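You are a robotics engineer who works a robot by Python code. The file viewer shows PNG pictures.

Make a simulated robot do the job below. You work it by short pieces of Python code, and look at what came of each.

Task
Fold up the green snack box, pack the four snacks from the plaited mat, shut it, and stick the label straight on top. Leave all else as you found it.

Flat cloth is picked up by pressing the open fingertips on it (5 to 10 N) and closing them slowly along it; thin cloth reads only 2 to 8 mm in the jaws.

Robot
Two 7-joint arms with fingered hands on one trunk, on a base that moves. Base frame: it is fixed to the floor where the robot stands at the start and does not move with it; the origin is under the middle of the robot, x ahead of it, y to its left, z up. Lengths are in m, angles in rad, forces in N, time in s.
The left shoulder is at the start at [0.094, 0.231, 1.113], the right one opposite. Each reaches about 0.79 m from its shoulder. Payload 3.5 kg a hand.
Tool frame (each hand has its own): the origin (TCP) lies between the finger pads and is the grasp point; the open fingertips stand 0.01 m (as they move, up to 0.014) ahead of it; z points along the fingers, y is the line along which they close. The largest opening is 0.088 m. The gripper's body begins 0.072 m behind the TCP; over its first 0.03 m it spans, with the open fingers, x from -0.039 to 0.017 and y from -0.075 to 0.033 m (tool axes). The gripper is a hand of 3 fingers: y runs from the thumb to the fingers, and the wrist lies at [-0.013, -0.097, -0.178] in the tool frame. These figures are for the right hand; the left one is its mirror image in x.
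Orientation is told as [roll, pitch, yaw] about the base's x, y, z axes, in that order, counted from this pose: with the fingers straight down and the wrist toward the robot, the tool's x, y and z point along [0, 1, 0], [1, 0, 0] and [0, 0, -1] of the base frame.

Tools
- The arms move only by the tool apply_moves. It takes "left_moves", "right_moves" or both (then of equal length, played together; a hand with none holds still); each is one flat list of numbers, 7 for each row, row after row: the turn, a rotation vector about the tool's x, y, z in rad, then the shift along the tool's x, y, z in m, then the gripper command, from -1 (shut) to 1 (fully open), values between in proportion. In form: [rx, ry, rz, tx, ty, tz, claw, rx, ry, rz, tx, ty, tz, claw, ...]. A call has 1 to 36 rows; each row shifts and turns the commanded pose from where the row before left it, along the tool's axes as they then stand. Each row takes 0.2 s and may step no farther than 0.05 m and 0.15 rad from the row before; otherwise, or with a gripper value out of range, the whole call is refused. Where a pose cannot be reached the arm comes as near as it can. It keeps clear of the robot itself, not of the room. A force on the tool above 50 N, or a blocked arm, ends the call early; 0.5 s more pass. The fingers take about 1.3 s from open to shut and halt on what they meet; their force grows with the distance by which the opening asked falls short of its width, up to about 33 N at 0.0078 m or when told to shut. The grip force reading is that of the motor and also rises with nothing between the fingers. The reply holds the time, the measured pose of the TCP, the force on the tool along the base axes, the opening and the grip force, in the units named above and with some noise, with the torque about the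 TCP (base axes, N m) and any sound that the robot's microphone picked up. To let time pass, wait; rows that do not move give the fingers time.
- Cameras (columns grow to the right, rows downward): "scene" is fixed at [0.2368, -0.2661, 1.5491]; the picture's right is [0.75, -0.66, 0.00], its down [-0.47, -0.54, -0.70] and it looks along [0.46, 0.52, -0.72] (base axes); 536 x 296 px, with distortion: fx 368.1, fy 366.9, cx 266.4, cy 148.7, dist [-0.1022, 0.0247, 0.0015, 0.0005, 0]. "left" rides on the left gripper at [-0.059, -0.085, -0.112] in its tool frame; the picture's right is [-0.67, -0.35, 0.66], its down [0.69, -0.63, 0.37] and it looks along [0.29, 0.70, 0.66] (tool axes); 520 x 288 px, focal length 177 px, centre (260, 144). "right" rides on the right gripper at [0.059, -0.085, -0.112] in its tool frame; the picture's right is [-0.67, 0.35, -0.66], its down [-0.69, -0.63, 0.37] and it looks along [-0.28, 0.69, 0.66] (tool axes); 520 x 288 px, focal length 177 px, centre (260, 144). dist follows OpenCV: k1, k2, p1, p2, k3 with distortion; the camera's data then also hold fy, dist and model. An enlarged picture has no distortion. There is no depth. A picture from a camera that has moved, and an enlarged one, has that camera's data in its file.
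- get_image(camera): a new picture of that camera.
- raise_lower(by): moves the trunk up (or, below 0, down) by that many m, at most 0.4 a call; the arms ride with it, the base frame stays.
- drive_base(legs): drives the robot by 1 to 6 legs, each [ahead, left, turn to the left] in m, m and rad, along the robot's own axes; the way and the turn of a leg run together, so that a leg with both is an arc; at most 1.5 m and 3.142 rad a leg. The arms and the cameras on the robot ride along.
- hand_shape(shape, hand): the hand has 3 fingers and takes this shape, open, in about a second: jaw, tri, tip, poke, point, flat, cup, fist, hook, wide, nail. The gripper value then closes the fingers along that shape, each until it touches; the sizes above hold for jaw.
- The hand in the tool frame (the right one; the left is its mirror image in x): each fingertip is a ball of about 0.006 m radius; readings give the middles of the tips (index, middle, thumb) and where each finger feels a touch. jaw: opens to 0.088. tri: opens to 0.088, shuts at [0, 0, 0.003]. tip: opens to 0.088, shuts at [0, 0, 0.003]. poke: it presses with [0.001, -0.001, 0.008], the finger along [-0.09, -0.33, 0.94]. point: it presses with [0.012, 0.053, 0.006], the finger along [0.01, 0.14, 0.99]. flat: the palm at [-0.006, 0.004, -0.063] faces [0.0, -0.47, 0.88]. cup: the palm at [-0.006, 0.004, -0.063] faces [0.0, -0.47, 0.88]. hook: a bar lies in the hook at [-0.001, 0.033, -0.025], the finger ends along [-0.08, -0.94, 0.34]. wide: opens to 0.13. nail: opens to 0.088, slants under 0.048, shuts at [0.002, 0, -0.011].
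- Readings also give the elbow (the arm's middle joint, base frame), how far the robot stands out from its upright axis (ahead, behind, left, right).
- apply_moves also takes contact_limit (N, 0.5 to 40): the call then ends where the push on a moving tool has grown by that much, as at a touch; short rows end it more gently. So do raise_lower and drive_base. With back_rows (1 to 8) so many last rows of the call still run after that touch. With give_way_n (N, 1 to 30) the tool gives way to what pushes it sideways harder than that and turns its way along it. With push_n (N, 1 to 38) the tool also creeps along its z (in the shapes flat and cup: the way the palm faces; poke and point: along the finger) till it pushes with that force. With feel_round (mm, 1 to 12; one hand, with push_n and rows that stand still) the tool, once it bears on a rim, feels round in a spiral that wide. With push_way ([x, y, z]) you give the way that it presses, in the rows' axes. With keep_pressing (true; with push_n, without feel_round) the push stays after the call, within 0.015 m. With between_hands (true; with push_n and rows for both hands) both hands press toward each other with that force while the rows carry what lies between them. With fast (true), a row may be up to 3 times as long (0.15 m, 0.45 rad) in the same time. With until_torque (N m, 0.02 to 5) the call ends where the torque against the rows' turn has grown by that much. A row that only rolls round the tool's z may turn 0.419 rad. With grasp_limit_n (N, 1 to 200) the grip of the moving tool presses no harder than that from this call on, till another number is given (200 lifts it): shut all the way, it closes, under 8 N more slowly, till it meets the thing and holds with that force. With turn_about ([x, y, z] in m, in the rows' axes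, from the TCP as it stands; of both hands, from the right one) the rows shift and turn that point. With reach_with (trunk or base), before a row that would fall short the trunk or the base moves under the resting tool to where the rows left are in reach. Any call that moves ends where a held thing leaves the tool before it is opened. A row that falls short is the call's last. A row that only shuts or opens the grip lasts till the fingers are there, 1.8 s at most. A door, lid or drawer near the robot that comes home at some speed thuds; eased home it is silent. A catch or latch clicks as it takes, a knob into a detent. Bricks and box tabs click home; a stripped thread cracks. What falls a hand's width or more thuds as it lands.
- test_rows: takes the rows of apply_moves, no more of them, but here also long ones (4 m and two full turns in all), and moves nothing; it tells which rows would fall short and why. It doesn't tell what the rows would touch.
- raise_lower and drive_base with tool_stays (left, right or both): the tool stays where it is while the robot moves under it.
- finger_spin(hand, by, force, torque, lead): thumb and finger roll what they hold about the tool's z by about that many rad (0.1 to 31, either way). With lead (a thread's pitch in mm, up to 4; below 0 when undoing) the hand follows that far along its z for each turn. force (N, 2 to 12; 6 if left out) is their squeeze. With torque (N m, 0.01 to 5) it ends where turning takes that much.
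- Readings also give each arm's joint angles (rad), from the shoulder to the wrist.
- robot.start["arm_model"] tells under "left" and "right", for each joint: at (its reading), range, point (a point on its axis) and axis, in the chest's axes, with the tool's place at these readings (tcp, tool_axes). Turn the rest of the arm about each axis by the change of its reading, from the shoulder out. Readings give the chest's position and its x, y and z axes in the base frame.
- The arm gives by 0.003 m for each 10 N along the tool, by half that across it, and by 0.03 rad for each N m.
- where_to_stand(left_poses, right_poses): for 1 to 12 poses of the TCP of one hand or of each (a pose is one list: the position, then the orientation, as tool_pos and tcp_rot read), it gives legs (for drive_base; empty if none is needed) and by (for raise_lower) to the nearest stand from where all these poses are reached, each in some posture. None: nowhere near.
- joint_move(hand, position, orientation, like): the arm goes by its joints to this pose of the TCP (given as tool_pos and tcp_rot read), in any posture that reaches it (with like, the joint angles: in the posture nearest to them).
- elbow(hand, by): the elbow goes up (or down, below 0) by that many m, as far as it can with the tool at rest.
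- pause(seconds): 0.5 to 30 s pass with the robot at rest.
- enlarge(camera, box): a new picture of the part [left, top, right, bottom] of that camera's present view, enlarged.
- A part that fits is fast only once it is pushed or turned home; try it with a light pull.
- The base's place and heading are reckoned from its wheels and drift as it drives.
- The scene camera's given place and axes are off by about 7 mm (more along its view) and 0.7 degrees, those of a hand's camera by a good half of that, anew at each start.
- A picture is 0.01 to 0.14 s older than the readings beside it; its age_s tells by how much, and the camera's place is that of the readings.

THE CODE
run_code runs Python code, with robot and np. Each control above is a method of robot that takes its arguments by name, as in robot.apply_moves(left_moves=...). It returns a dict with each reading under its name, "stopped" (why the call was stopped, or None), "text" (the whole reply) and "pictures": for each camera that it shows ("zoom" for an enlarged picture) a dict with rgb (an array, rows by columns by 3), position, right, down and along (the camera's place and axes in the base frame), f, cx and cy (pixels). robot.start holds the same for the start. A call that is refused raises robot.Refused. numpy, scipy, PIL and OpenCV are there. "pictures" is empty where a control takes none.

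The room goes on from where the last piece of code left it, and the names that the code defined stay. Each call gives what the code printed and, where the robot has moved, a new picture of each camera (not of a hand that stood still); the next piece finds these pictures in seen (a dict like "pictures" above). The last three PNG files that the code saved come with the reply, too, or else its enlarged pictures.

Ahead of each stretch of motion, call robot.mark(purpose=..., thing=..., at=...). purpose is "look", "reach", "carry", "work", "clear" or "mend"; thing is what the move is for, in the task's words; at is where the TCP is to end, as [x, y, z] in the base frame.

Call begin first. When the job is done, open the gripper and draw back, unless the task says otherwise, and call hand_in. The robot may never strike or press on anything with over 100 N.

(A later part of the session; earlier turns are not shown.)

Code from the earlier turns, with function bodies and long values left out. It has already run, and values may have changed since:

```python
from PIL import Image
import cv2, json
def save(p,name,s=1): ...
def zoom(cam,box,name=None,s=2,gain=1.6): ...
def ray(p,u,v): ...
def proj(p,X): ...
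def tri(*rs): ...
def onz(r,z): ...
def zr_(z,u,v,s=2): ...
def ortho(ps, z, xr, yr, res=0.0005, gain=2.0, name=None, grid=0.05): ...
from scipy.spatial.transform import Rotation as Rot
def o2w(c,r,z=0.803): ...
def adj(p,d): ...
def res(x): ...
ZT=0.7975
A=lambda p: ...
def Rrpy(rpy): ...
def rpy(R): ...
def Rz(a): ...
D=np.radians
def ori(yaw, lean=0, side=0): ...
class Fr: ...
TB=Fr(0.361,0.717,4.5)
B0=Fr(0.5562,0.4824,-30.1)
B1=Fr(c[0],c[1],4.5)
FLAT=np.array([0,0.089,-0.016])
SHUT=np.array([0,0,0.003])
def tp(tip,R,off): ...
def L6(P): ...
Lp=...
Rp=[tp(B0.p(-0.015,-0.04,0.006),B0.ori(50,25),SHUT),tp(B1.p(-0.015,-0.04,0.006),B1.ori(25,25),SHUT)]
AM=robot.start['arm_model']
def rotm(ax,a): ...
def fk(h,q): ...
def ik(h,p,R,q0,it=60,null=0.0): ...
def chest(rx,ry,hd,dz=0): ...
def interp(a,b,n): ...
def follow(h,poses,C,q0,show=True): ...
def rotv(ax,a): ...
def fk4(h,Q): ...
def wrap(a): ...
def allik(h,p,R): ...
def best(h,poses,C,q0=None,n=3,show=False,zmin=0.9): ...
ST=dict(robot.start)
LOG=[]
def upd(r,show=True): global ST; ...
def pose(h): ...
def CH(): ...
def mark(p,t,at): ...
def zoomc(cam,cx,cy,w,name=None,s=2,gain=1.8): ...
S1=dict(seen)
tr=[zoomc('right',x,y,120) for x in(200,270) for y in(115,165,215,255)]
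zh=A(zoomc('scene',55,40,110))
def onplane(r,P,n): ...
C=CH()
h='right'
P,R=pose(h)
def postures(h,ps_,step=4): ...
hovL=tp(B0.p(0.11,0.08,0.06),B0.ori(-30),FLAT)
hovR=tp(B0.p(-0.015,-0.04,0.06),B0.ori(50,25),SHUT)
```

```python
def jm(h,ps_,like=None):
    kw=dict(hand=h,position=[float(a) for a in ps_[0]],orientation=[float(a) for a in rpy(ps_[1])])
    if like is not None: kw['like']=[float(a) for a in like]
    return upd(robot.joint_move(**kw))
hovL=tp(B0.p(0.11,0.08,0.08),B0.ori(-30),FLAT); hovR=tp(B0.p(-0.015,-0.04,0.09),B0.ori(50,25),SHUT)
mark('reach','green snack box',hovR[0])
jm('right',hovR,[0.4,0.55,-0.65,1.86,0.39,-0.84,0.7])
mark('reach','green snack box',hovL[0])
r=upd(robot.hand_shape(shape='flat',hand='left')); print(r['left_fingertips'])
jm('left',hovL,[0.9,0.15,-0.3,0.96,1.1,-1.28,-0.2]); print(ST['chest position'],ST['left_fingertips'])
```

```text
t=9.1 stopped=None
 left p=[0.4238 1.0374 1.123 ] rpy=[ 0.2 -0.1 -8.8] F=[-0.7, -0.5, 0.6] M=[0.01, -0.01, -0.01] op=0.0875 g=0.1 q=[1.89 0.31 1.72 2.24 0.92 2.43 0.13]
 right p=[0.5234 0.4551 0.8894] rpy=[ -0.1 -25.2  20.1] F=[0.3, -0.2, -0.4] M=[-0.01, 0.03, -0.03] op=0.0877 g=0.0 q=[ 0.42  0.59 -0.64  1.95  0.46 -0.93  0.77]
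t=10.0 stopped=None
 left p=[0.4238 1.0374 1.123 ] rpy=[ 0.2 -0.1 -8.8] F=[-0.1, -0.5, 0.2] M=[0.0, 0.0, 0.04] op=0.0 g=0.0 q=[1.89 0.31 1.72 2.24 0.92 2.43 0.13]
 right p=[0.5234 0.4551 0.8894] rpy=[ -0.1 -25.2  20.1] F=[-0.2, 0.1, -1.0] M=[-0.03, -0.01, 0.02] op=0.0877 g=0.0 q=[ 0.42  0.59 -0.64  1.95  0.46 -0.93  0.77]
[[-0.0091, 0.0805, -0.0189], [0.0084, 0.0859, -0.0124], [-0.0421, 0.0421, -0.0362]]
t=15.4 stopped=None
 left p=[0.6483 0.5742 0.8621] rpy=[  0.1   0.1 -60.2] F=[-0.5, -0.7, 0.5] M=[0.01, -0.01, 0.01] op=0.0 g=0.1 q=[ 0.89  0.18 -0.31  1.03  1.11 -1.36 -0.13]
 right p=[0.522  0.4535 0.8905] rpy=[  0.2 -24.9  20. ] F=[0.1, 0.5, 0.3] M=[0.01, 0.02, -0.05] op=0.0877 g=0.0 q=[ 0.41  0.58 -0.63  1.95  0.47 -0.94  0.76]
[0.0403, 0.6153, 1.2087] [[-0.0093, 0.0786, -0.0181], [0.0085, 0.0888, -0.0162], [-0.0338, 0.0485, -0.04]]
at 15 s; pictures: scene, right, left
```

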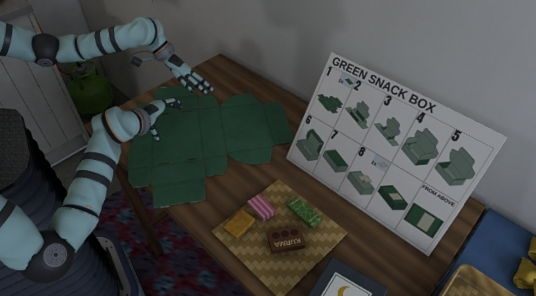

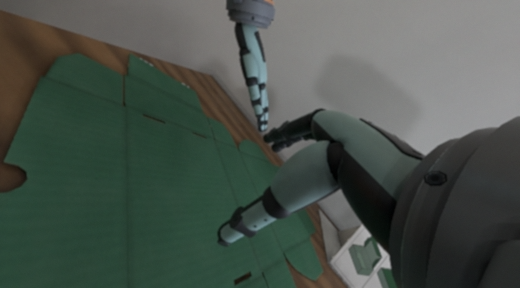

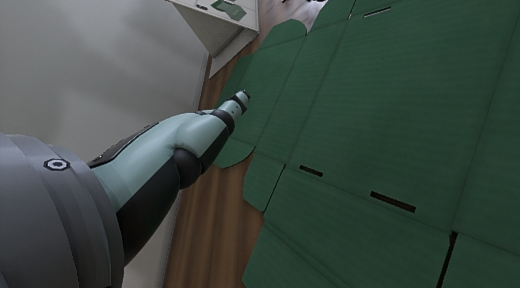

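```python
CLAW={'left':1.0,'right':1.0}
def torows(start,poses,claws):
    p,R=start; out=[]
    for (q,S),c in zip(poses,claws):
        out+=list(Rot.from_matrix(R.T@S).as_rotvec())+list(R.T@(q-p))+[c]; p,R=q,S
    return [float(a) for a in out]
def dens(start,wps,c0,v,w):
    # wps: (p,R[,claw]); returns cumulative row-time and list
    pts=[(start[0],start[1],c0)]
    for x_ in wps: pts.append((np.array(x_[0],float),x_[1],x_[2] if len(x_)>2 else pts[-1][2]))
    T=[0]
    for a,b in zip(pts,pts[1:]):
        T.append(T[-1]+max(np.linalg.norm(b[0]-a[0])/v,Rot.from_matrix(a[1].T@b[1]).magnitude()/w,abs(b[2]-a[2])/0.34,1e-3))
    return np.array(T),pts
def samp(T,pts,n):
    P=[];Cl=[]
    for t in np.arange(1,n+1)/n*T[-1]:
        i=min(np.searchsorted(T,t-1e-9)-1,len(pts)-2); i=max(i,0); f=(t-T[i])/(T[i+1]-T[i]); a,b=pts[i],pts[i+1]
        P.append((a[0]+(b[0]-a[0])*f,a[1]@Rot.from_rotvec(Rot.from_matrix(a[1].T@b[1]).as_rotvec()*f).as_matrix())); Cl.append(float(np.clip(a[2]+(b[2]-a[2])*f,-1,1)))
    return P,Cl
def plan(L=None,Rr=None,v=0.04,w=0.13,hold=0,n=None):
    ds={h:dens(pose(h),x_,CLAW[h],v,w) for h,x_ in(('left',L),('right',Rr)) if x_ is not None}
    N=n or int(np.ceil(max(d[0][-1] for d in ds.values())-1e-6)); N=max(N,1); kw={}
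    for h,(T,pts) in ds.items():
        P,Cl=samp(T,pts,N); P+=[P[-1]]*hold; Cl+=[Cl[-1]]*hold
        kw[h+'_moves']=torows(pose(h),P,Cl)
    return kw
def go(L=None,Rr=None,v=0.04,w=0.13,hold=0,n=None,show=True,**opt):
    kw=plan(L,Rr,v,w,hold,n); N=len(next(iter(kw.values())))//7
    for i in range(0,N,36):
        k={a:b[i*7:(i+36)*7] for a,b in kw.items()}
        r=upd(robot.apply_moves(**k,**opt),show and (i+36>=N))
        for a,b in k.items(): CLAW[a[:-6]]=b[-1]
        if r['stopped']:
            if i+36<N: upd(r)
            break
    return r
def test(L=None,Rr=None,v=0.1,w=0.3,n=None):
    r=robot.test_rows(**plan(L,Rr,v,w,0,n)); print(r['text']); return r
def still(hs,n=3,**opt):
    return upd(robot.apply_moves(**{h+'_moves':[0,0,0,0,0,0,CLAW[h]]*n for h in hs},**opt))
FLATL=np.array([0.0085,0.0888,-0.0162]); FLATR=FLATL*[-1,1,1]; THUMB=np.array([0,-0.007,0.003])
a=tp(B0.p(0.11,0.08,0.016),B0.ori(-30),FLATL); b=tp(B0.p(-0.02,-0.04,0.016),B0.ori(50,25),THUMB)
b1=tp(B0.p(-0.02,-0.04,0.04),B0.ori(50,25),THUMB)
mark('reach','green snack box',b[0])
go([a],[b1+(-0.7,),b+(-1,)])
still(['left','right'],6,push_n=5)
for h in('left','right'): print(ST[h+'_fingertips'], pose(h)[0]+np.array(ST[h+'_fingertips'])@pose(h)[1].T)
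```

```text
t=17.3 stopped=None
 left p=[0.637  0.5685 0.7958] rpy=[ -0.3   0.1 -59.8] F=[0.1, -0.4, -0.2] M=[0.0, 0.0, 0.01] op=0.0 g=0.0 q=[ 0.86  0.14 -0.37  0.86  1.08 -1.14 -0.28]
 right p=[0.5246 0.4587 0.8185] rpy=[ -0.1 -25.1  19.6] F=[-0.6, 0.1, 0.3] M=[0.02, 0.01, 0.02] op=0.0033 g=0.1 q=[ 0.35  0.49 -0.67  1.74  0.28 -0.7   0.69]
  left joints allow a turn about the tool's z of: [0.349, -1.745]
  right joints allow a turn about the tool's z of: [0.873, -5.236]
t=19.0 stopped=None
 left p=[0.6367 0.5723 0.7895] rpy=[ -0.3  -0.2 -59.8] F=[-0.1, 0.4, 2.8] M=[-0.19, -0.11, 0.03] op=0.0 g=0.1 q=[ 0.84  0.14 -0.36  0.86  1.08 -1.12 -0.3 ]
 right p=[0.527  0.4586 0.811 ] rpy=[ -0.2 -25.2  19.7] F=[0.7, -1.3, 1.9] M=[-0.03, -0.01, 0.0] op=0.0 g=33.0 q=[ 0.35  0.48 -0.68  1.71  0.26 -0.67  0.68]
  left_mean force: [0.43, -0.21, 1.27]
  left_touch: [[-0.0103, 0.0803, -0.0132], [0.0096, 0.0906, -0.0142], None]
  right_mean force: [0.12, -0.05, 0.48]
  left joints allow a turn about the tool's z of: [0.349, -1.745]
  right joints allow a turn about the tool's z of: [0.698, -5.236]
[[-0.0101, 0.0797, -0.02], [0.0086, 0.0905, -0.0173], [-0.0338, 0.0485, -0.04]] [[0.6682 0.4985 0.8099]
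 [0.6898 0.4986 0.8071]
 [0.6321 0.5136 0.8299]]
[[0.0047, -0.0004, 0.0014], [-0.0097, -0.0003, 0.0027], [-0.0013, 0.0053, -0.0006]] [[0.5256 0.4631 0.8095]
 [0.5311 0.4498 0.8085]
 [0.5317 0.4589 0.8138]]
at 19 s; pictures: scene, right, left
```

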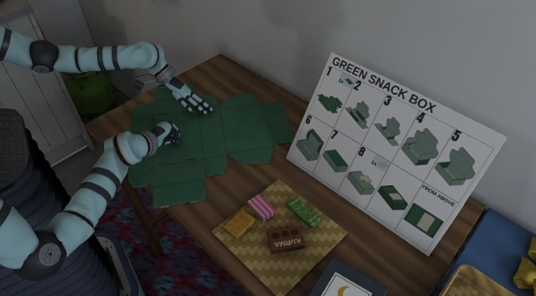

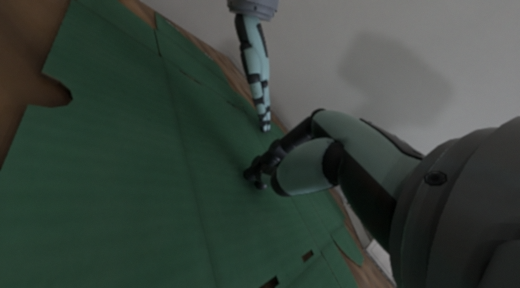

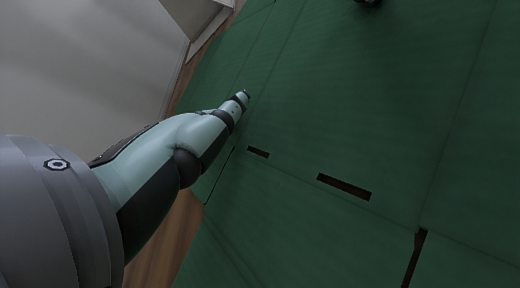

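```python
ZT=0.8025
for f in(B0,B1,TB): f.o[2]=ZT
def tips(h): P,R=pose(h); return P+np.array(ST[h+'_fingertips'])@R.T
tl0=tips('left')[:2].mean(0); tr0=tips('right')[:2].mean(0)
oL=np.array(ST['left_fingertips'])[:2].mean(0); oR=np.array(ST['right_fingertips'])[:2].mean(0)
ul,ur=B0.inv(tl0),B0.inv(tr0); print(ul,ur)
N=18; Lw=[];Rw=[]
for i in range(1,N+1):
    t=i/N; t=t*t*(3-2*t)*0.6+0.4*t
    o=B0.o+(B1.o-B0.o)*t; f=Fr(o[0],o[1],B0.yaw+(B1.yaw-B0.yaw)*t,ZT)
    Lw.append(tp(f.p(ul),ori(-60+15*t),oL)); Rw.append(tp(f.p(ur),ori(20+12*t,25),oR))
kw={'left_moves':[0,0,0,0,0,0,1]*4+torows(pose('left'),Lw,[1]*N),'right_moves':[0,0,0,0,0,0,-1]*4+torows(pose('right'),Rw,[-1]*N)}
print(robot.test_rows(**kw)['text'])
mark('work','green snack box',Rw[-1][0])
r=upd(robot.apply_moves(**kw,push_n=5))
print(B1.inv(tips('left')),B1.inv(tips('right')))
```

```text
[0.0981 0.0755 0.006 ] [-0.0111 -0.0364  0.0065]
every row is in reach
left fingertips at the last pose, as now bent (base frame): [[0.501, 0.687, 0.807], [0.522, 0.693, 0.806], [0.461, 0.693, 0.828]]
right fingertips at the last pose, as now bent (base frame): [[0.407, 0.576, 0.808], [0.415, 0.566, 0.808], [0.415, 0.574, 0.815]]
t=24.0 stopped=None
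 left p=[0.4508 0.7521 0.7893] rpy=[  0.1  -0.1 -45.4] F=[0.6, 0.8, 1.2] M=[-0.12, -0.16, -0.01] op=0.0805 g=0.0 q=[ 0.02  0.49 -0.27  2.    0.96 -1.34  0.16]
 right p=[0.4128 0.5734 0.8102] rpy=[ -0.2 -25.   32.3] F=[2.3, -0.3, 6.1] M=[-0.07, -0.01, 0.02] op=0.0 g=32.3 q=[ 0.17  0.39 -0.85  1.95  0.15 -0.77  0.61]
  left_touch: [None, [0.0081, 0.0912, -0.0141], None]
  left joints allow a turn about the tool's z of: [4.538, -1.047]
  right joints allow a turn about the tool's z of: [0.524, -2.618]
[[0.0865 0.0749 0.0073]
 [0.1066 0.0785 0.0069]
 [0.0476 0.0841 0.0268]] [[-0.0156 -0.0297  0.0044]
 [-0.0092 -0.0417  0.0073]
 [-0.0043 -0.0305  0.012 ]]
at 24 s; pictures: scene, right, left
```

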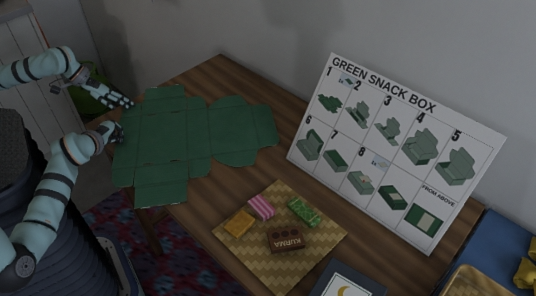

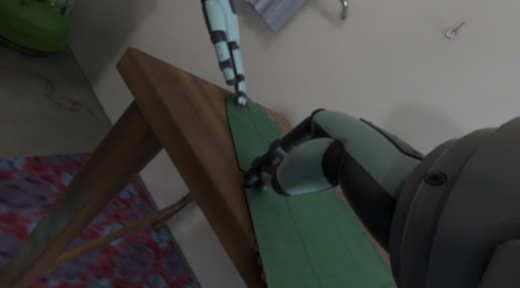

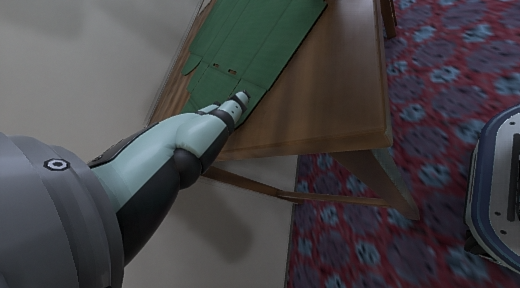

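```python
print(LOG[-1]['text'])
S2=dict(seen)
tiles=[zoomc('scene',x,y,110) for x in (150,240) for y in (100,145,190)]
ortho([A(S2['scene'])]+[A(t) for t in tiles],ZT-0.004,(0.3,0.98),(0.1,0.85),res=0.0007,name='a.png')
zoomc('right',255,160,130,'b.png'); zoomc('scene',120,130,90,'c.png')
```

```text
time: 24.0
left_tool_pos: [0.4508, 0.7521, 0.7893]
left_tcp_rot: [0.002, -0.001, -0.792]
left_contact_force: [0.6, 0.8, 1.2]
left_moment: [-0.12, -0.16, -0.01]
left_opening: 0.0805
left_gripper_force: 0.0
left_shape: flat
left_fingertips: [[-0.01, 0.0806, -0.0204], [0.0077, 0.0908, -0.02], [-0.0338, 0.0485, -0.04]]
left_touch: [-, [0.0081, 0.0912, -0.0141], -]
left_joint angles: [0.019, 0.487, -0.274, 1.998, 0.963, -1.342, 0.162]
left_elbow: [0.1476, 0.977, 0.9367]
right_tool_pos: [0.4128, 0.5734, 0.8102]
right_tcp_rot: [-0.003, -0.436, 0.563]
right_contact_force: [2.3, -0.3, 6.1]
right_moment: [-0.07, -0.01, 0.02]
right_opening: 0.0
right_gripper_force: 32.3
right_shape: jaw
right_fingertips: [[0.005, -0.0051, 0.0012], [-0.0086, -0.0038, -0.0013], [-0.001, 0.0068, -0.0016]]
right_joint angles: [0.166, 0.389, -0.852, 1.948, 0.15, -0.766, 0.611]
right_elbow: [0.0746, 0.2764, 0.9231]
left joints allow a turn about the tool's z of: [4.538, -1.047]
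right joints allow a turn about the tool's z of: [0.524, -2.618]
trunk travel left (down, up): [-0.285, 0.169]
robot x, y, heading: [0.0442, 0.6144, -0.148]
stands out: [0.469, 0.23, 0.446, 0.402]
chest position: [0.039, 0.6163, 1.2101]
chest axes: [[0.9852, -0.1529, -0.0781], [0.1533, 0.9882, -0.0005], [0.0772, -0.0115, 0.9969]]
at 24 s; pictures: a.png, b.png, c.png
```

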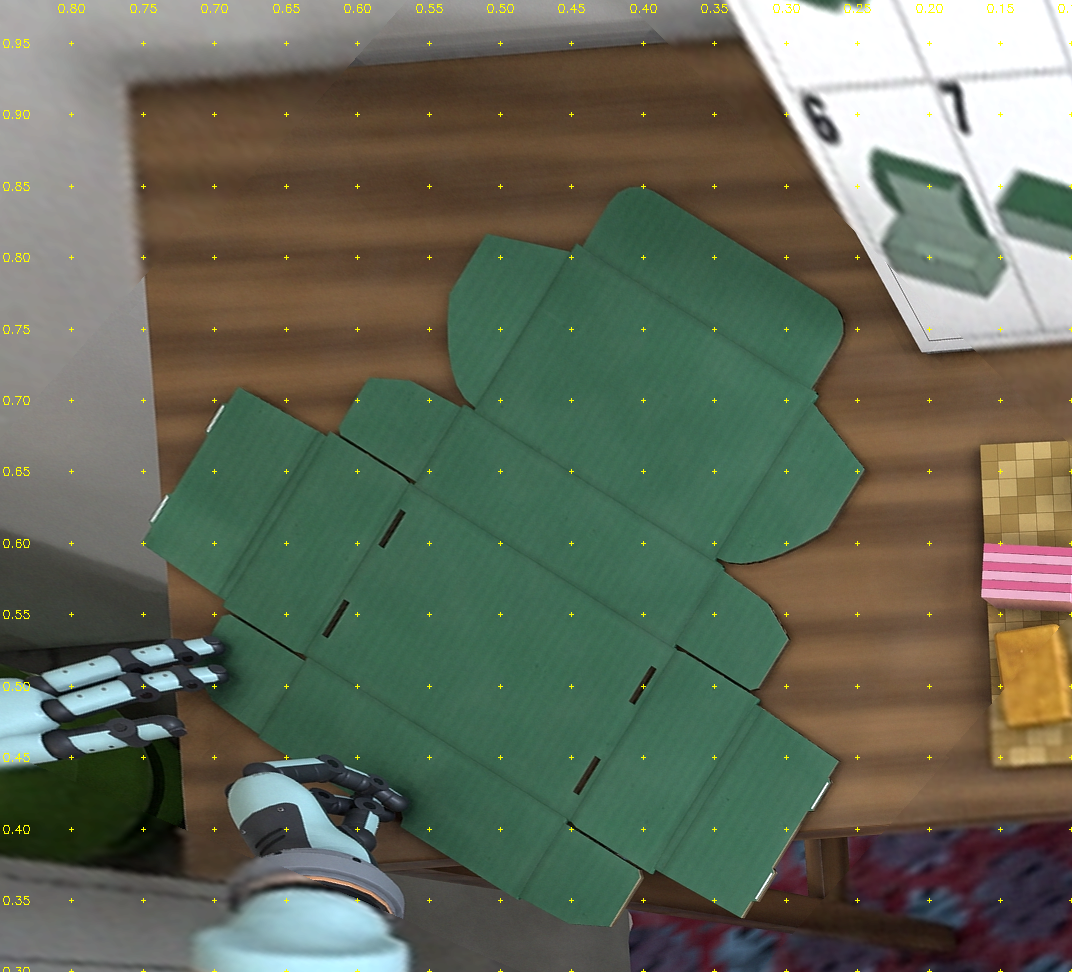

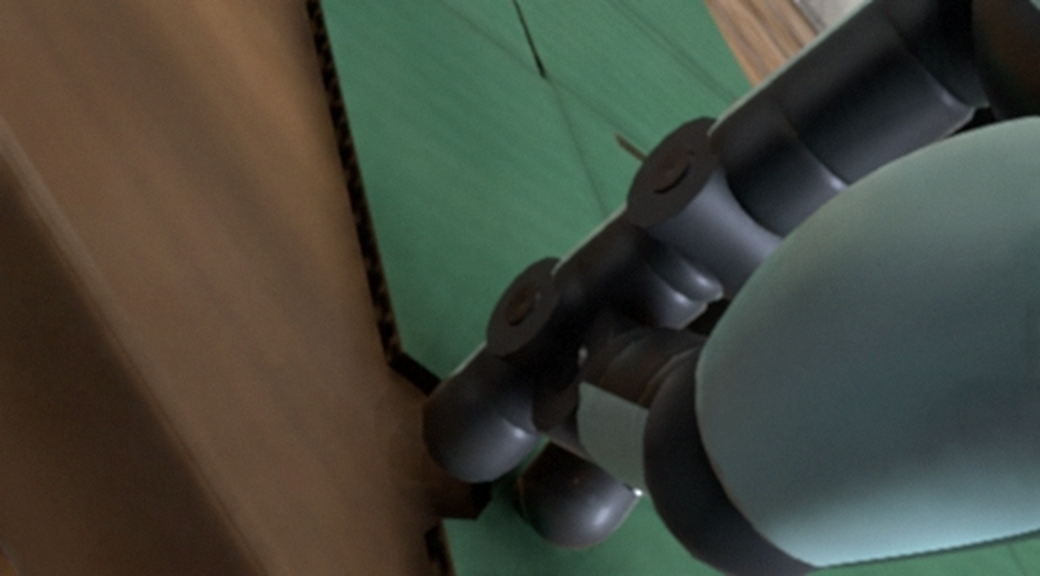

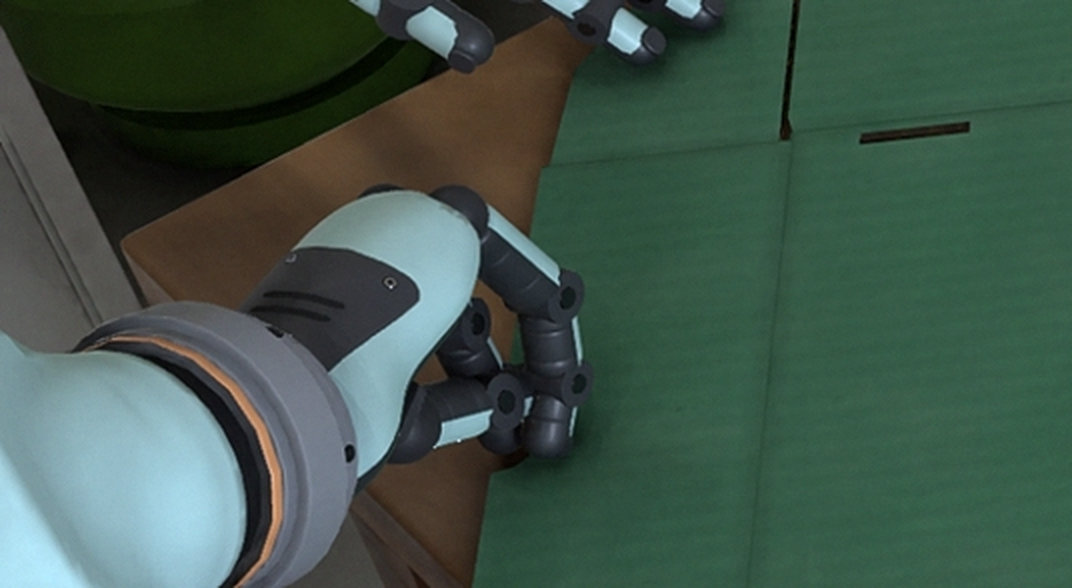

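```python
def draw(z,pts,name,s=2,gain=1.8,lines=None,r=0.006):
    a=np.clip(z['rgb'].astype(float)*gain,0,255).astype(np.uint8)
    a=cv2.resize(a,None,fx=s,fy=s,interpolation=cv2.INTER_CUBIC)
    for P in pts:
        uv=(proj(z,P)[0]+.5)*s-.5; d=(P-z['position'])@z['along']
        if d>0: cv2.circle(a,(int(round(uv[0])),int(round(uv[1]))),max(2,int(r*z['f']*s/d)),(255,60,60),1)
    for ln in (lines or []):
        ln=np.array(ln); 
        if ((ln-z['position'])@z['along']).min()<=0.01: continue
        uv=(proj(z,ln)+.5)*s-.5
        cv2.polylines(a,[np.round(uv*4).astype(np.int32)],False,(255,255,0),1,cv2.LINE_AA,2)
    Image.fromarray(a).save(name)
allt=list(tips('left'))+list(tips('right'))
z1=zoomc('scene',120,120,90); draw(A(z1),allt,'a.png')
z2=zoomc('right',250,145,200); draw(z2,allt,'b.png')
z3=zoomc('left',235,95,120); draw(z3,allt,'c.png')
```

```text
at 24 s; pictures: a.png, b.png, c.png
```

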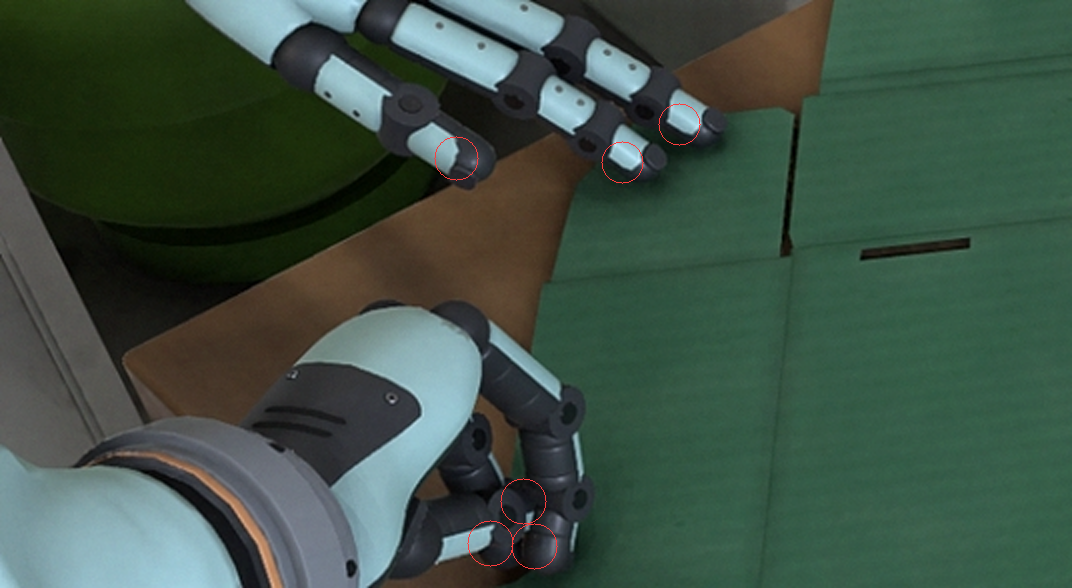

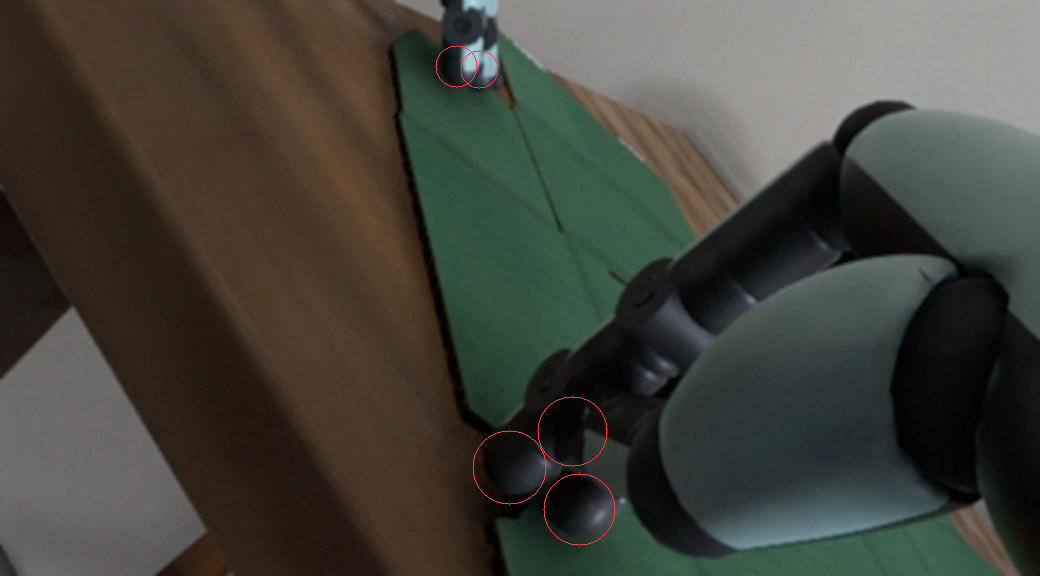

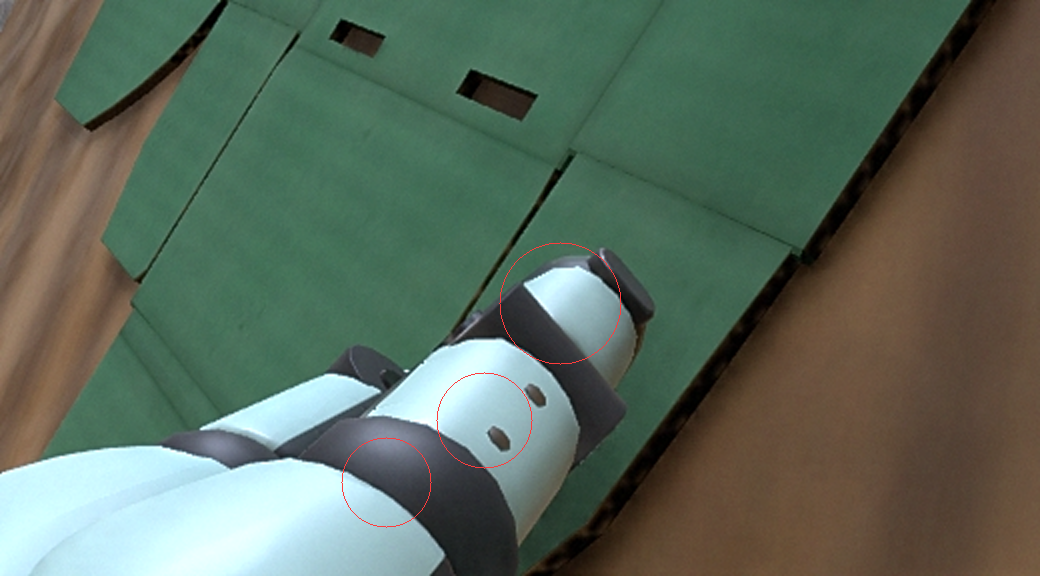

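```python
B2=Fr(0.521,0.503,-31.9,ZT)
FL2=np.array([-0.0005,0.0845,-0.017]); FR2=FL2*[-1,1,1]   # between index and middle tips, flat hand
aL=tp(B2.p(0.15,0.07,0.03),ori(-60),FL2); aR=tp(B2.p(0.0,-0.04,0.045),ori(12),FR2)
upL=(pose('left')[0]+[0.005,-0.005,0.025],pose('left')[1]); upR=(pose('right')[0]+[0,0,0.03],pose('right')[1])
mark('mend','green snack box',aR[0])
go([upL,aL],[upR+(-0.7,),(aR[0]+[0,0,0.012],aR[1],-0.3)],v=0.045)
r=upd(robot.hand_shape(shape='flat',hand='right')); CLAW['right']=1.0
aL=tp(B2.p(0.15,0.07,0.008),ori(-60),FL2); aR=tp(B2.p(0.0,-0.04,0.008),ori(12),FR2)
go([aL],[aR],v=0.025)
still(['left','right'],10,push_n=6,push_way=[0,0,1])
for h in('left','right'): print(ST[h+'_fingertips'],B2.inv(tips(h)))
```

```text
t=26.6 stopped=None
 left p=[0.6449 0.5546 0.8114] rpy=[ -0.2   0.2 -60. ] F=[-0.3, -0.3, -0.5] M=[-0.01, -0.03, -0.03] op=0.0805 g=0.0 q=[ 0.94  0.17 -0.49  0.83  1.16 -1.1  -0.22]
 right p=[0.4166 0.4512 0.8368] rpy=[ 0.3  0.  12.1] F=[1.1, -0.4, 1.1] M=[0.0, 0.01, -0.02] op=0.0126 g=0.1 q=[ 0.22  0.4  -0.56  2.11  0.68 -1.64  0.9 ]
  left joints allow a turn about the tool's z of: [0.349, -1.571]
  right joints allow a turn about the tool's z of: [0.873, -5.061]
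t=27.6 stopped=None
 left p=[0.6446 0.5545 0.81  ] rpy=[ -0.3   0.3 -59.9] F=[0.5, -0.9, -0.9] M=[0.0, 0.0, 0.02] op=0.0805 g=0.1 q=[ 0.94  0.17 -0.49  0.82  1.16 -1.1  -0.23]
 right p=[0.4174 0.4506 0.8362] rpy=[ 0.3 -0.1 12.1] F=[0.8, 0.0, 0.0] M=[0.01, -0.01, -0.01] op=0.0804 g=0.0 q=[ 0.22  0.4  -0.56  2.11  0.68 -1.64  0.9 ]
t=29.1 stopped=None
 left p=[0.6447 0.5569 0.7956] rpy=[  0.3  -0.2 -59.9] F=[0.0, -0.7, -0.1] M=[-0.01, 0.02, 0.03] op=0.0805 g=0.1 q=[ 0.93  0.16 -0.5   0.78  1.15 -1.04 -0.28]
 right p=[0.4148 0.4536 0.7965] rpy=[ 0.1  0.4 11.6] F=[-0.1, 0.3, 0.9] M=[0.01, -0.04, 0.03] op=0.0001 g=0.1 q=[ 0.19  0.4  -0.61  2.    0.57 -1.48  0.86]
  left joints allow a turn about the tool's z of: [0.175, -1.571]
  right joints allow a turn about the tool's z of: [0.873, -4.887]
t=31.6 stopped=None
 left p=[0.645  0.5564 0.7866] rpy=[  0.5  -1.1 -59.8] F=[0.1, 1.7, 5.9] M=[-0.43, -0.32, 0.05] op=0.0805 g=0.1 q=[ 0.93  0.14 -0.49  0.73  1.15 -0.99 -0.34]
 right p=[0.4156 0.4542 0.7877] rpy=[-0.1 -0.6 11.6] F=[-0.2, -0.4, 6.4] M=[0.08, -0.58, -0.02] op=0.0001 g=0.1 q=[ 0.18  0.41 -0.62  1.98  0.53 -1.42  0.85]
  left_mean force: [-0.3, 1.1, 3.27]
  left_touch: [None, [0.0085, 0.0902, -0.0141], None]
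  right_mean force: [-0.12, 0.19, 2.82]
  right_touch: [[0.0097, 0.0802, -0.0146], [-0.0092, 0.0907, -0.015], None]
  left joints allow a turn about the tool's z of: [0.175, -1.571]
  right joints allow a turn about the tool's z of: [0.873, -4.887]
[[-0.01, 0.0806, -0.0204], [0.0091, 0.091, -0.0182], [-0.0338, 0.0485, -0.04]] [[0.1432 0.0643 0.0059]
 [0.1613 0.0763 0.0041]
 [0.1032 0.0583 0.0247]]
[[0.0105, 0.0803, -0.0199], [-0.0085, 0.0915, -0.0186], [0.0339, 0.0469, -0.0397]] [[-0.0128 -0.0344  0.006 ]
 [ 0.0084 -0.0405  0.0048]
 [-0.0533 -0.0405  0.0254]]
at 32 s; pictures: scene, right, left
```

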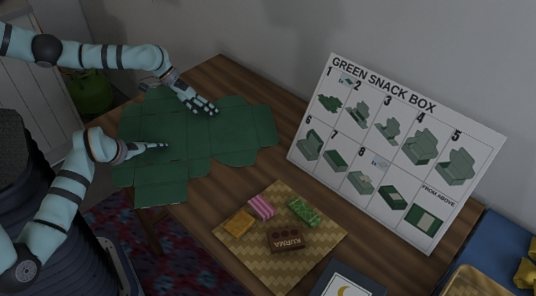

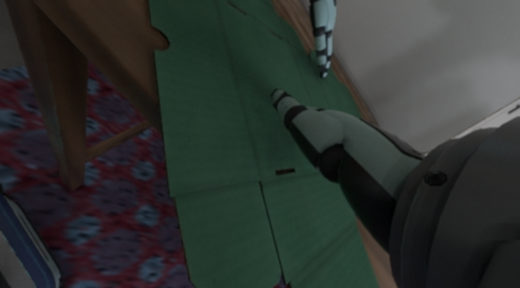

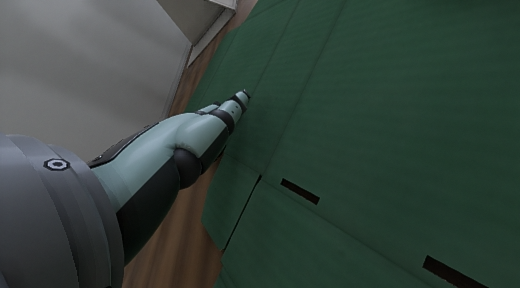

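```python
ul,ur=B2.inv(tips('left')[:2].mean(0)),B2.inv(tips('right')[:2].mean(0))
oL=np.array(ST['left_fingertips'])[:2].mean(0); oR=np.array(ST['right_fingertips'])[:2].mean(0)
def frame_at(t):
    o=B2.o+(B1.o-B2.o)*t; return Fr(o[0],o[1],B2.yaw+(B1.yaw-B2.yaw)*t,ZT)
def drag(t0,t1,N):
    pl0,pr0=pose('left'),pose('right'); f0=frame_at(t0); Lw=[];Rw=[]
    a=pl0[0]+pl0[1]@oL; b=pr0[0]+pr0[1]@oR
    for i in range(1,N+1):
        t=t0+(t1-t0)*i/N; f=frame_at(t)
        Lw.append(tp(f.p(f0.inv(a)),Rz(D(12*(t-t0)))@pl0[1],oL)); Rw.append(tp(f.p(f0.inv(b)),Rz(D(18*(t-t0)))@pr0[1],oR))
    kw={'left_moves':torows(pl0,Lw,[1]*N),'right_moves':torows(pr0,Rw,[1]*N)}
    mark('work','green snack box',Rw[-1][0])
    return upd(robot.apply_moves(**kw,push_n=6,push_way=[0,0,1]))
drag(0,0.3,6)
def blanklines(f):
    a,b=0.0725,0.1087
    return [f.p([[-a,-b,0],[a,-b,0],[a,b,0],[-a,b,0],[-a,-b,0]]),f.p([[-a,b,0],[-a-0.063,b,0],[-a-0.063,-b,0],[-a,-b,0]]),f.p([[0.1355,-0.1,0],[0.275,-0.1,0],[0.275,0.1,0],[0.1355,0.1,0]])]
draw(A(zoomc('scene',190,140,220)),[],'a.png',lines=blanklines(frame_at(0.3)))
```

```text
t=33.3 stopped=None
 left p=[0.6111 0.6159 0.7868] rpy=[  0.5  -1.1 -56.6] F=[0.5, -2.6, 5.9] M=[-0.38, -0.33, -0.16] op=0.0805 g=0.1 q=[ 0.69  0.31 -0.49  1.18  1.1  -1.12 -0.11]
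 right p=[0.3947 0.4728 0.788 ] rpy=[-0.2 -1.1 16.7] F=[1.8, -1.9, 6.7] M=[0.13, -0.56, -0.16] op=0.0001 g=0.1 q=[ 0.15  0.42 -0.67  2.03  0.52 -1.4   0.81]
  left_touch: [None, [0.01, 0.0903, -0.0142], None]
  right_touch: [None, [-0.0089, 0.0889, -0.0132], None]
  left joints allow a turn about the tool's z of: [0.698, -1.745]
  right joints allow a turn about the tool's z of: [0.873, -5.061]
at 33 s; pictures: scene, right, left, a.png
```

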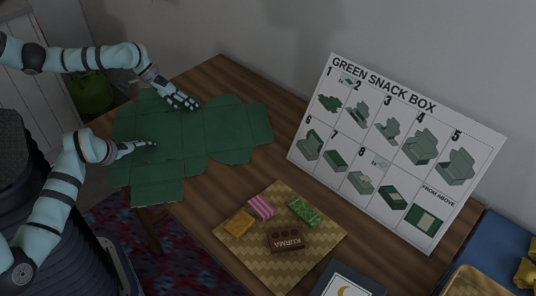

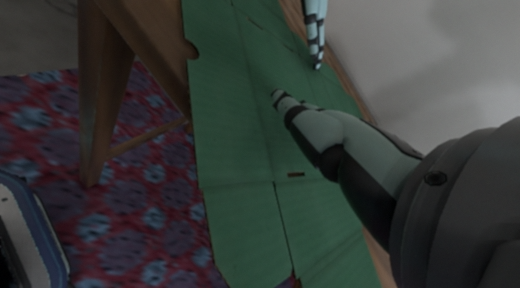

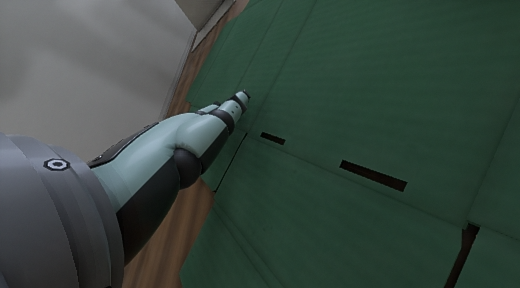

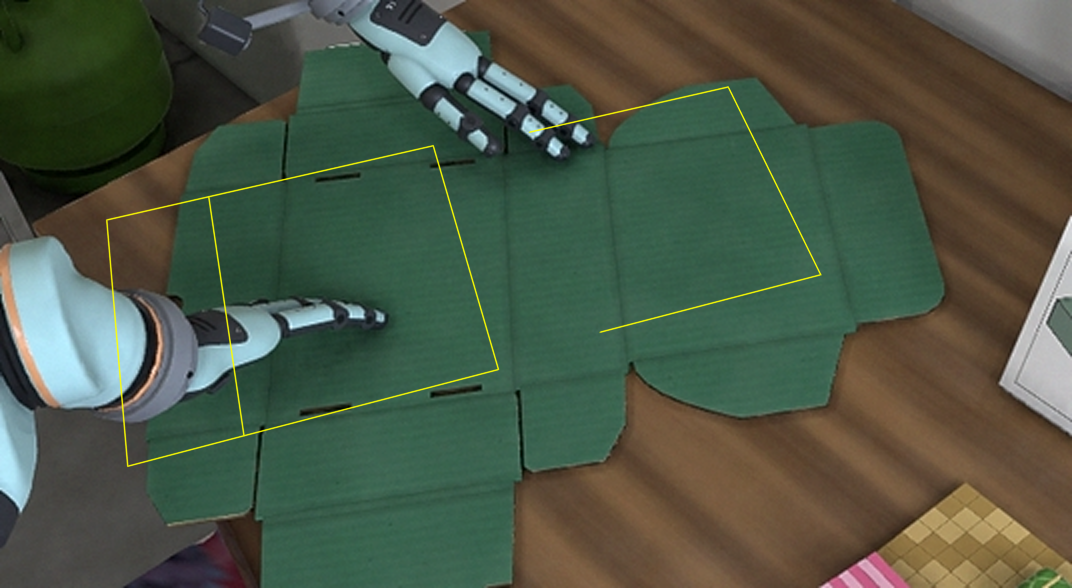

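```python
S3=dict(seen)
tiles=[zoomc('scene',x,y,110) for x in (150,240) for y in (100,145,190)]
ortho([A(S3['scene'])]+[A(t) for t in tiles],ZT-0.004,(0.28,0.88),(0.2,0.8),res=0.0006,name='a.png')
tr=[zoomc('right',x,y,170) for x in(170,290) for y in(50,140,235)]
ortho([S3['right']]+tr,ZT,(0.28,0.88),(0.2,0.8),res=0.0006,name='b.png')
ortho([S3['left']],ZT,(0.28,0.88),(0.2,0.8),res=0.0006,name='c.png')
```

```text
at 33 s; pictures: a.png, b.png, c.png
```

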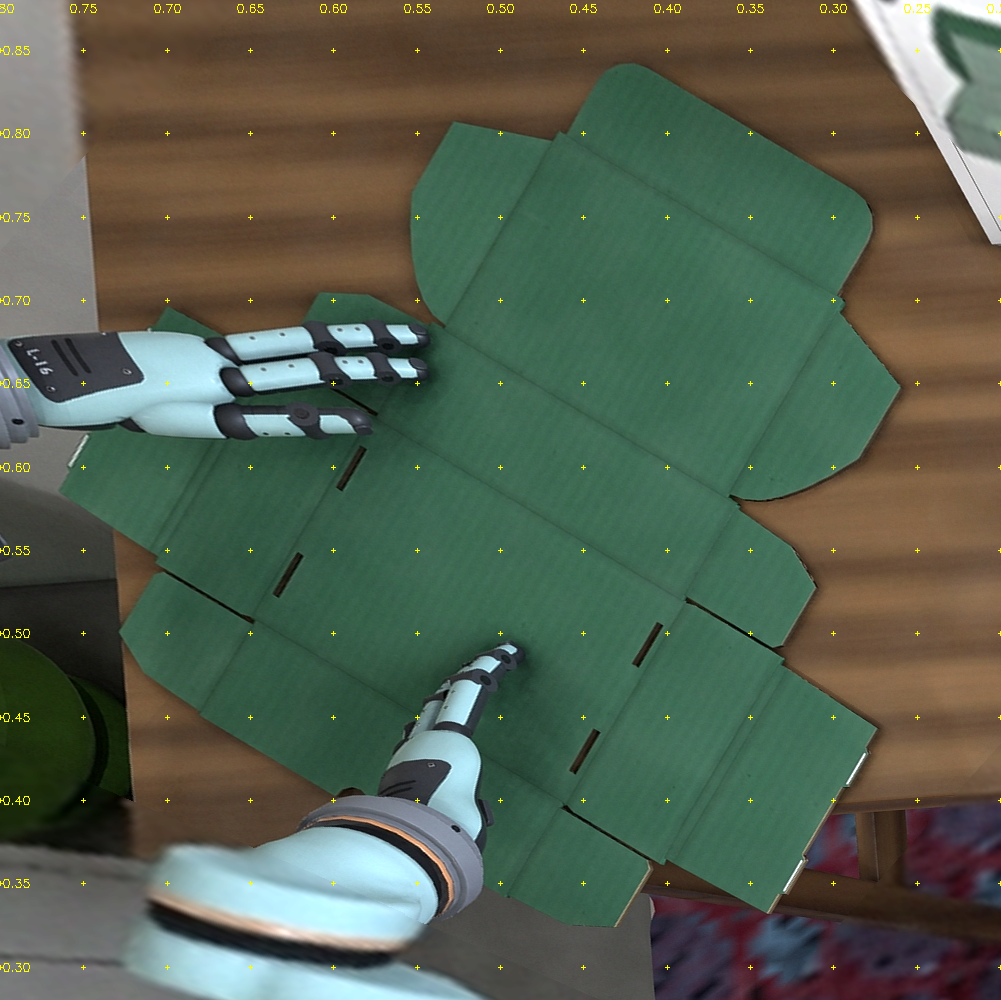

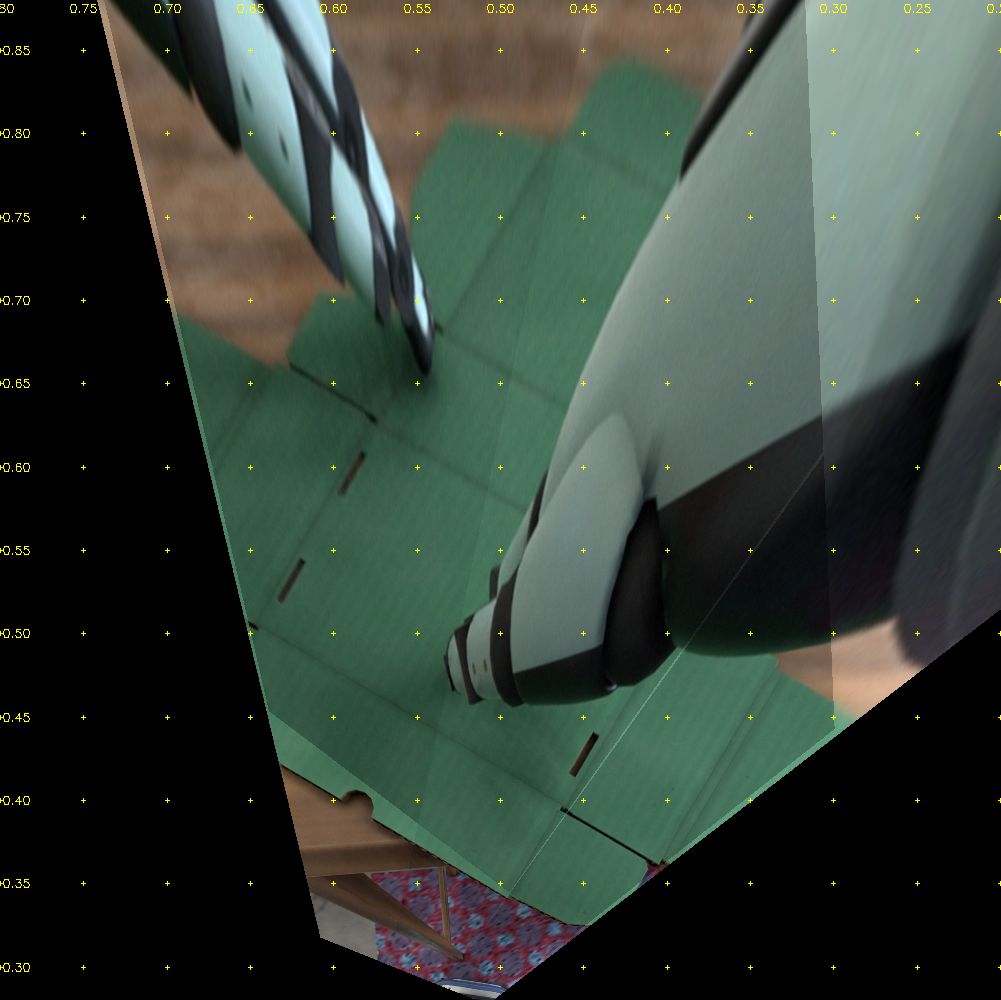

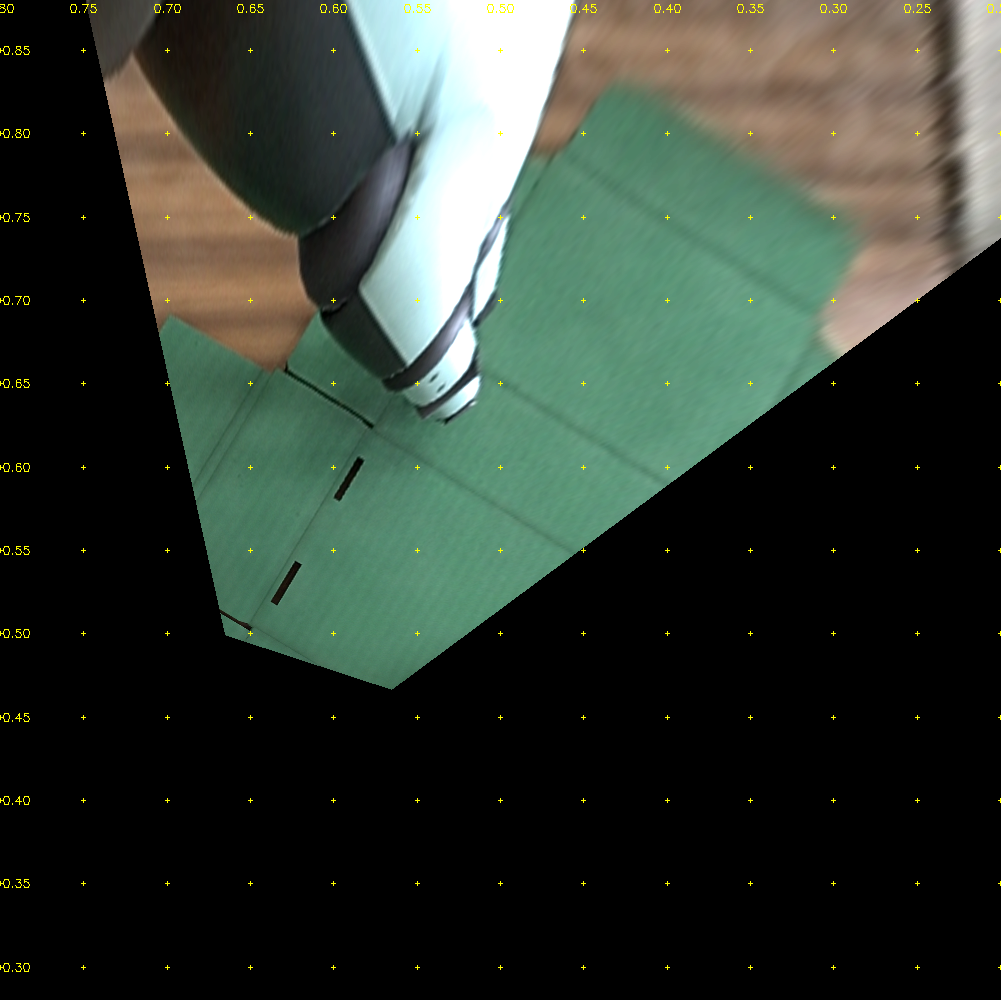

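```python
B=Fr(0.511,0.5178,-30.4,ZT)
def arc_front(f,th,r,v,off=0.009,a=0.0725):
    t=D(th); d=np.array([-np.cos(t),0,np.sin(t)]); n=np.array([np.sin(t),0,np.cos(t)])
    return f.p(np.array([-a,v,0])+r*d-off*n)
RL=ori(-72,0)
Lapp=[tp(B.p(-0.02,0.06,0.07),ori(-65),FLATL),tp(B.p(-0.158,-0.065,0.035),RL,FLATL),tp(B.p(-0.156,-0.068,-0.022),RL,FLATL),tp(B.p(-0.124,-0.092,-0.022),RL,FLATL)]
Larc=[tp(arc_front(B,th,0.052,-0.092),RL,FLATL) for th in range(0,131,10)]
Rh=[(pose('right')[0]+[0.01,0,0.03],pose('right')[1]),(B.p(0.015,-0.01,0.04),B.ori(80)),(B.p(0.015,-0.01,0.012),B.ori(80))]
print(pose('right'),Rh[1][0])
test(Lapp+Larc,Rh,v=0.06)
best('left',[pose('left')]+Lapp+Larc[::3],CH(),ST['left_joint angles'],show=True,n=2);
```

```text
(array([0.3947, 0.4728, 0.788 ]), array([[-0.2878,  0.9575,  0.02  ],
       [ 0.9577,  0.2878,  0.0029],
       [-0.003 ,  0.02  , -0.9998]])) [0.5189 0.5016 0.8425]
every row is in reach
left fingertips at the last pose, as now bent (base frame): [[0.406, 0.463, 0.85], [0.427, 0.461, 0.847], [0.373, 0.487, 0.87]]
right fingertips at the last pose, as now bent (base frame): [[0.563, 0.571, 0.827], [0.582, 0.565, 0.823], [0.524, 0.56, 0.847]]
left [ 0.75  0.39 -0.65  1.15  1.18 -1.02 -0.08] [0.34 0.88 1.  ] 0.71
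left [ 0.51  0.69 -0.65  1.92  1.26 -1.32  0.27] [0.29 0.98 1.  ] 0.59
left [ 0.18  0.59 -0.85  2.27  0.88 -1.41  0.4 ] [0.19 0.98 0.95] 0.24
left [ 0.1   0.53 -0.85  2.09  0.77 -1.22  0.21] [0.16 0.97 0.94] 0.42
left [ 0.16  0.4  -0.85  2.    0.77 -1.28  0.22] [0.17 0.93 0.92] 0.52
left [ 0.17  0.41 -0.85  2.04  0.79 -1.33  0.26] [0.18 0.94 0.93] 0.47
left [ 0.22  0.43 -0.85  2.11  0.84 -1.42  0.35] [0.19 0.94 0.93] 0.4
left [ 0.31  0.43 -0.85  2.13  0.91 -1.49  0.43] [0.22 0.93 0.94] 0.39
left [ 0.4   0.42 -0.85  2.08  0.97 -1.49  0.46] [0.25 0.92 0.95] 0.44
left [ 0.47  0.4  -0.85  1.98  0.99 -1.45  0.44] [0.27 0.91 0.95] 0.54
at 33 s; pictures: scene
```

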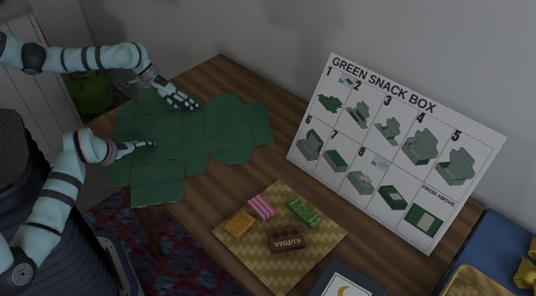

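```python
mark('reach','green snack box',B.p(0.015,-0.01,0.009))
go([(pose('left')[0]+[-0.01,0.015,0.035],pose('left')[1]),tp([0.47,0.66,ZT+0.06],ori(-66),FLATL)],Rh[:2],v=0.045,show=False)
upd(robot.hand_shape(shape='jaw',hand='right'),False); CLAW['right']=1.0
go([tp([0.35,0.575,ZT+0.045],RL,FLATL),Lapp[2]],[(B.p(0.015,-0.01,0.03),B.ori(80),-0.4),(B.p(0.015,-0.01,0.0115),B.ori(80),-0.5)],v=0.04)
still(['right'],8,push_n=12,keep_pressing=True)
for h in('left','right'): print(ST[h+'_fingertips'],B.inv(tips(h)))
```

```text
t=39.1 stopped=None
 left p=[0.3072 0.6166 0.7623] rpy=[  0.   -0.2 -71.9] F=[-0.3, -0.5, 0.3] M=[0.01, 0.02, -0.01] op=0.0805 g=0.0 q=[-0.    0.42 -0.75  2.09  0.78 -1.3   0.09]
 right p=[0.5178 0.5003 0.8129] rpy=[ 0.4 -0.2 49.7] F=[-0.1, -0.5, 0.7] M=[0.0, 0.0, 0.04] op=0.0203 g=0.1 q=[ 0.64  0.4  -0.67  1.5   1.19 -1.24  0.05]
  left joints allow a turn about the tool's z of: [5.585, -0.698]
  right joints allow a turn about the tool's z of: [1.396, -1.571]
t=41.0 stopped=None
 left p=[0.3063 0.6174 0.7623] rpy=[  0.   -0.2 -71.9] F=[0.5, -0.1, 0.8] M=[0.01, -0.02, -0.01] op=0.0805 g=0.0 q=[-0.    0.42 -0.75  2.09  0.78 -1.29  0.09]
 right p=[0.5177 0.5008 0.8132] rpy=[ 0.4 -0.2 49.7] F=[-1.0, -0.8, 10.4] M=[-0.11, 0.13, -0.04] op=0.0214 g=0.0 q=[ 0.65  0.4  -0.67  1.5   1.19 -1.24  0.05]
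  left_mean force: [0.01, 0.06, -0.09]
  right_mean force: [-0.21, -1.19, 11.56]
  right_still pressing with: 12
  right_touch: [[0.0082, 0.0177, 0.0095], None, [0.0029, -0.0203, 0.0097]]
  right joints allow a turn about the tool's z of: [1.396, -1.396]
[[-0.01, 0.0806, -0.0204], [0.0091, 0.089, -0.016], [-0.0338, 0.0485, -0.04]] [[-0.1733 -0.0785 -0.0196]
 [-0.1543 -0.0698 -0.0239]
 [-0.2131 -0.0751 -0.0001]]
[[0.0053, 0.0171, 0.0037], [-0.0087, 0.0172, 0.004], [0.0003, -0.0173, 0.003]] [[ 0.0121  0.0065  0.0071]
 [ 0.0259  0.0042  0.0067]
 [ 0.0111 -0.0283  0.0077]]
at 41 s; pictures: scene, right, left
```

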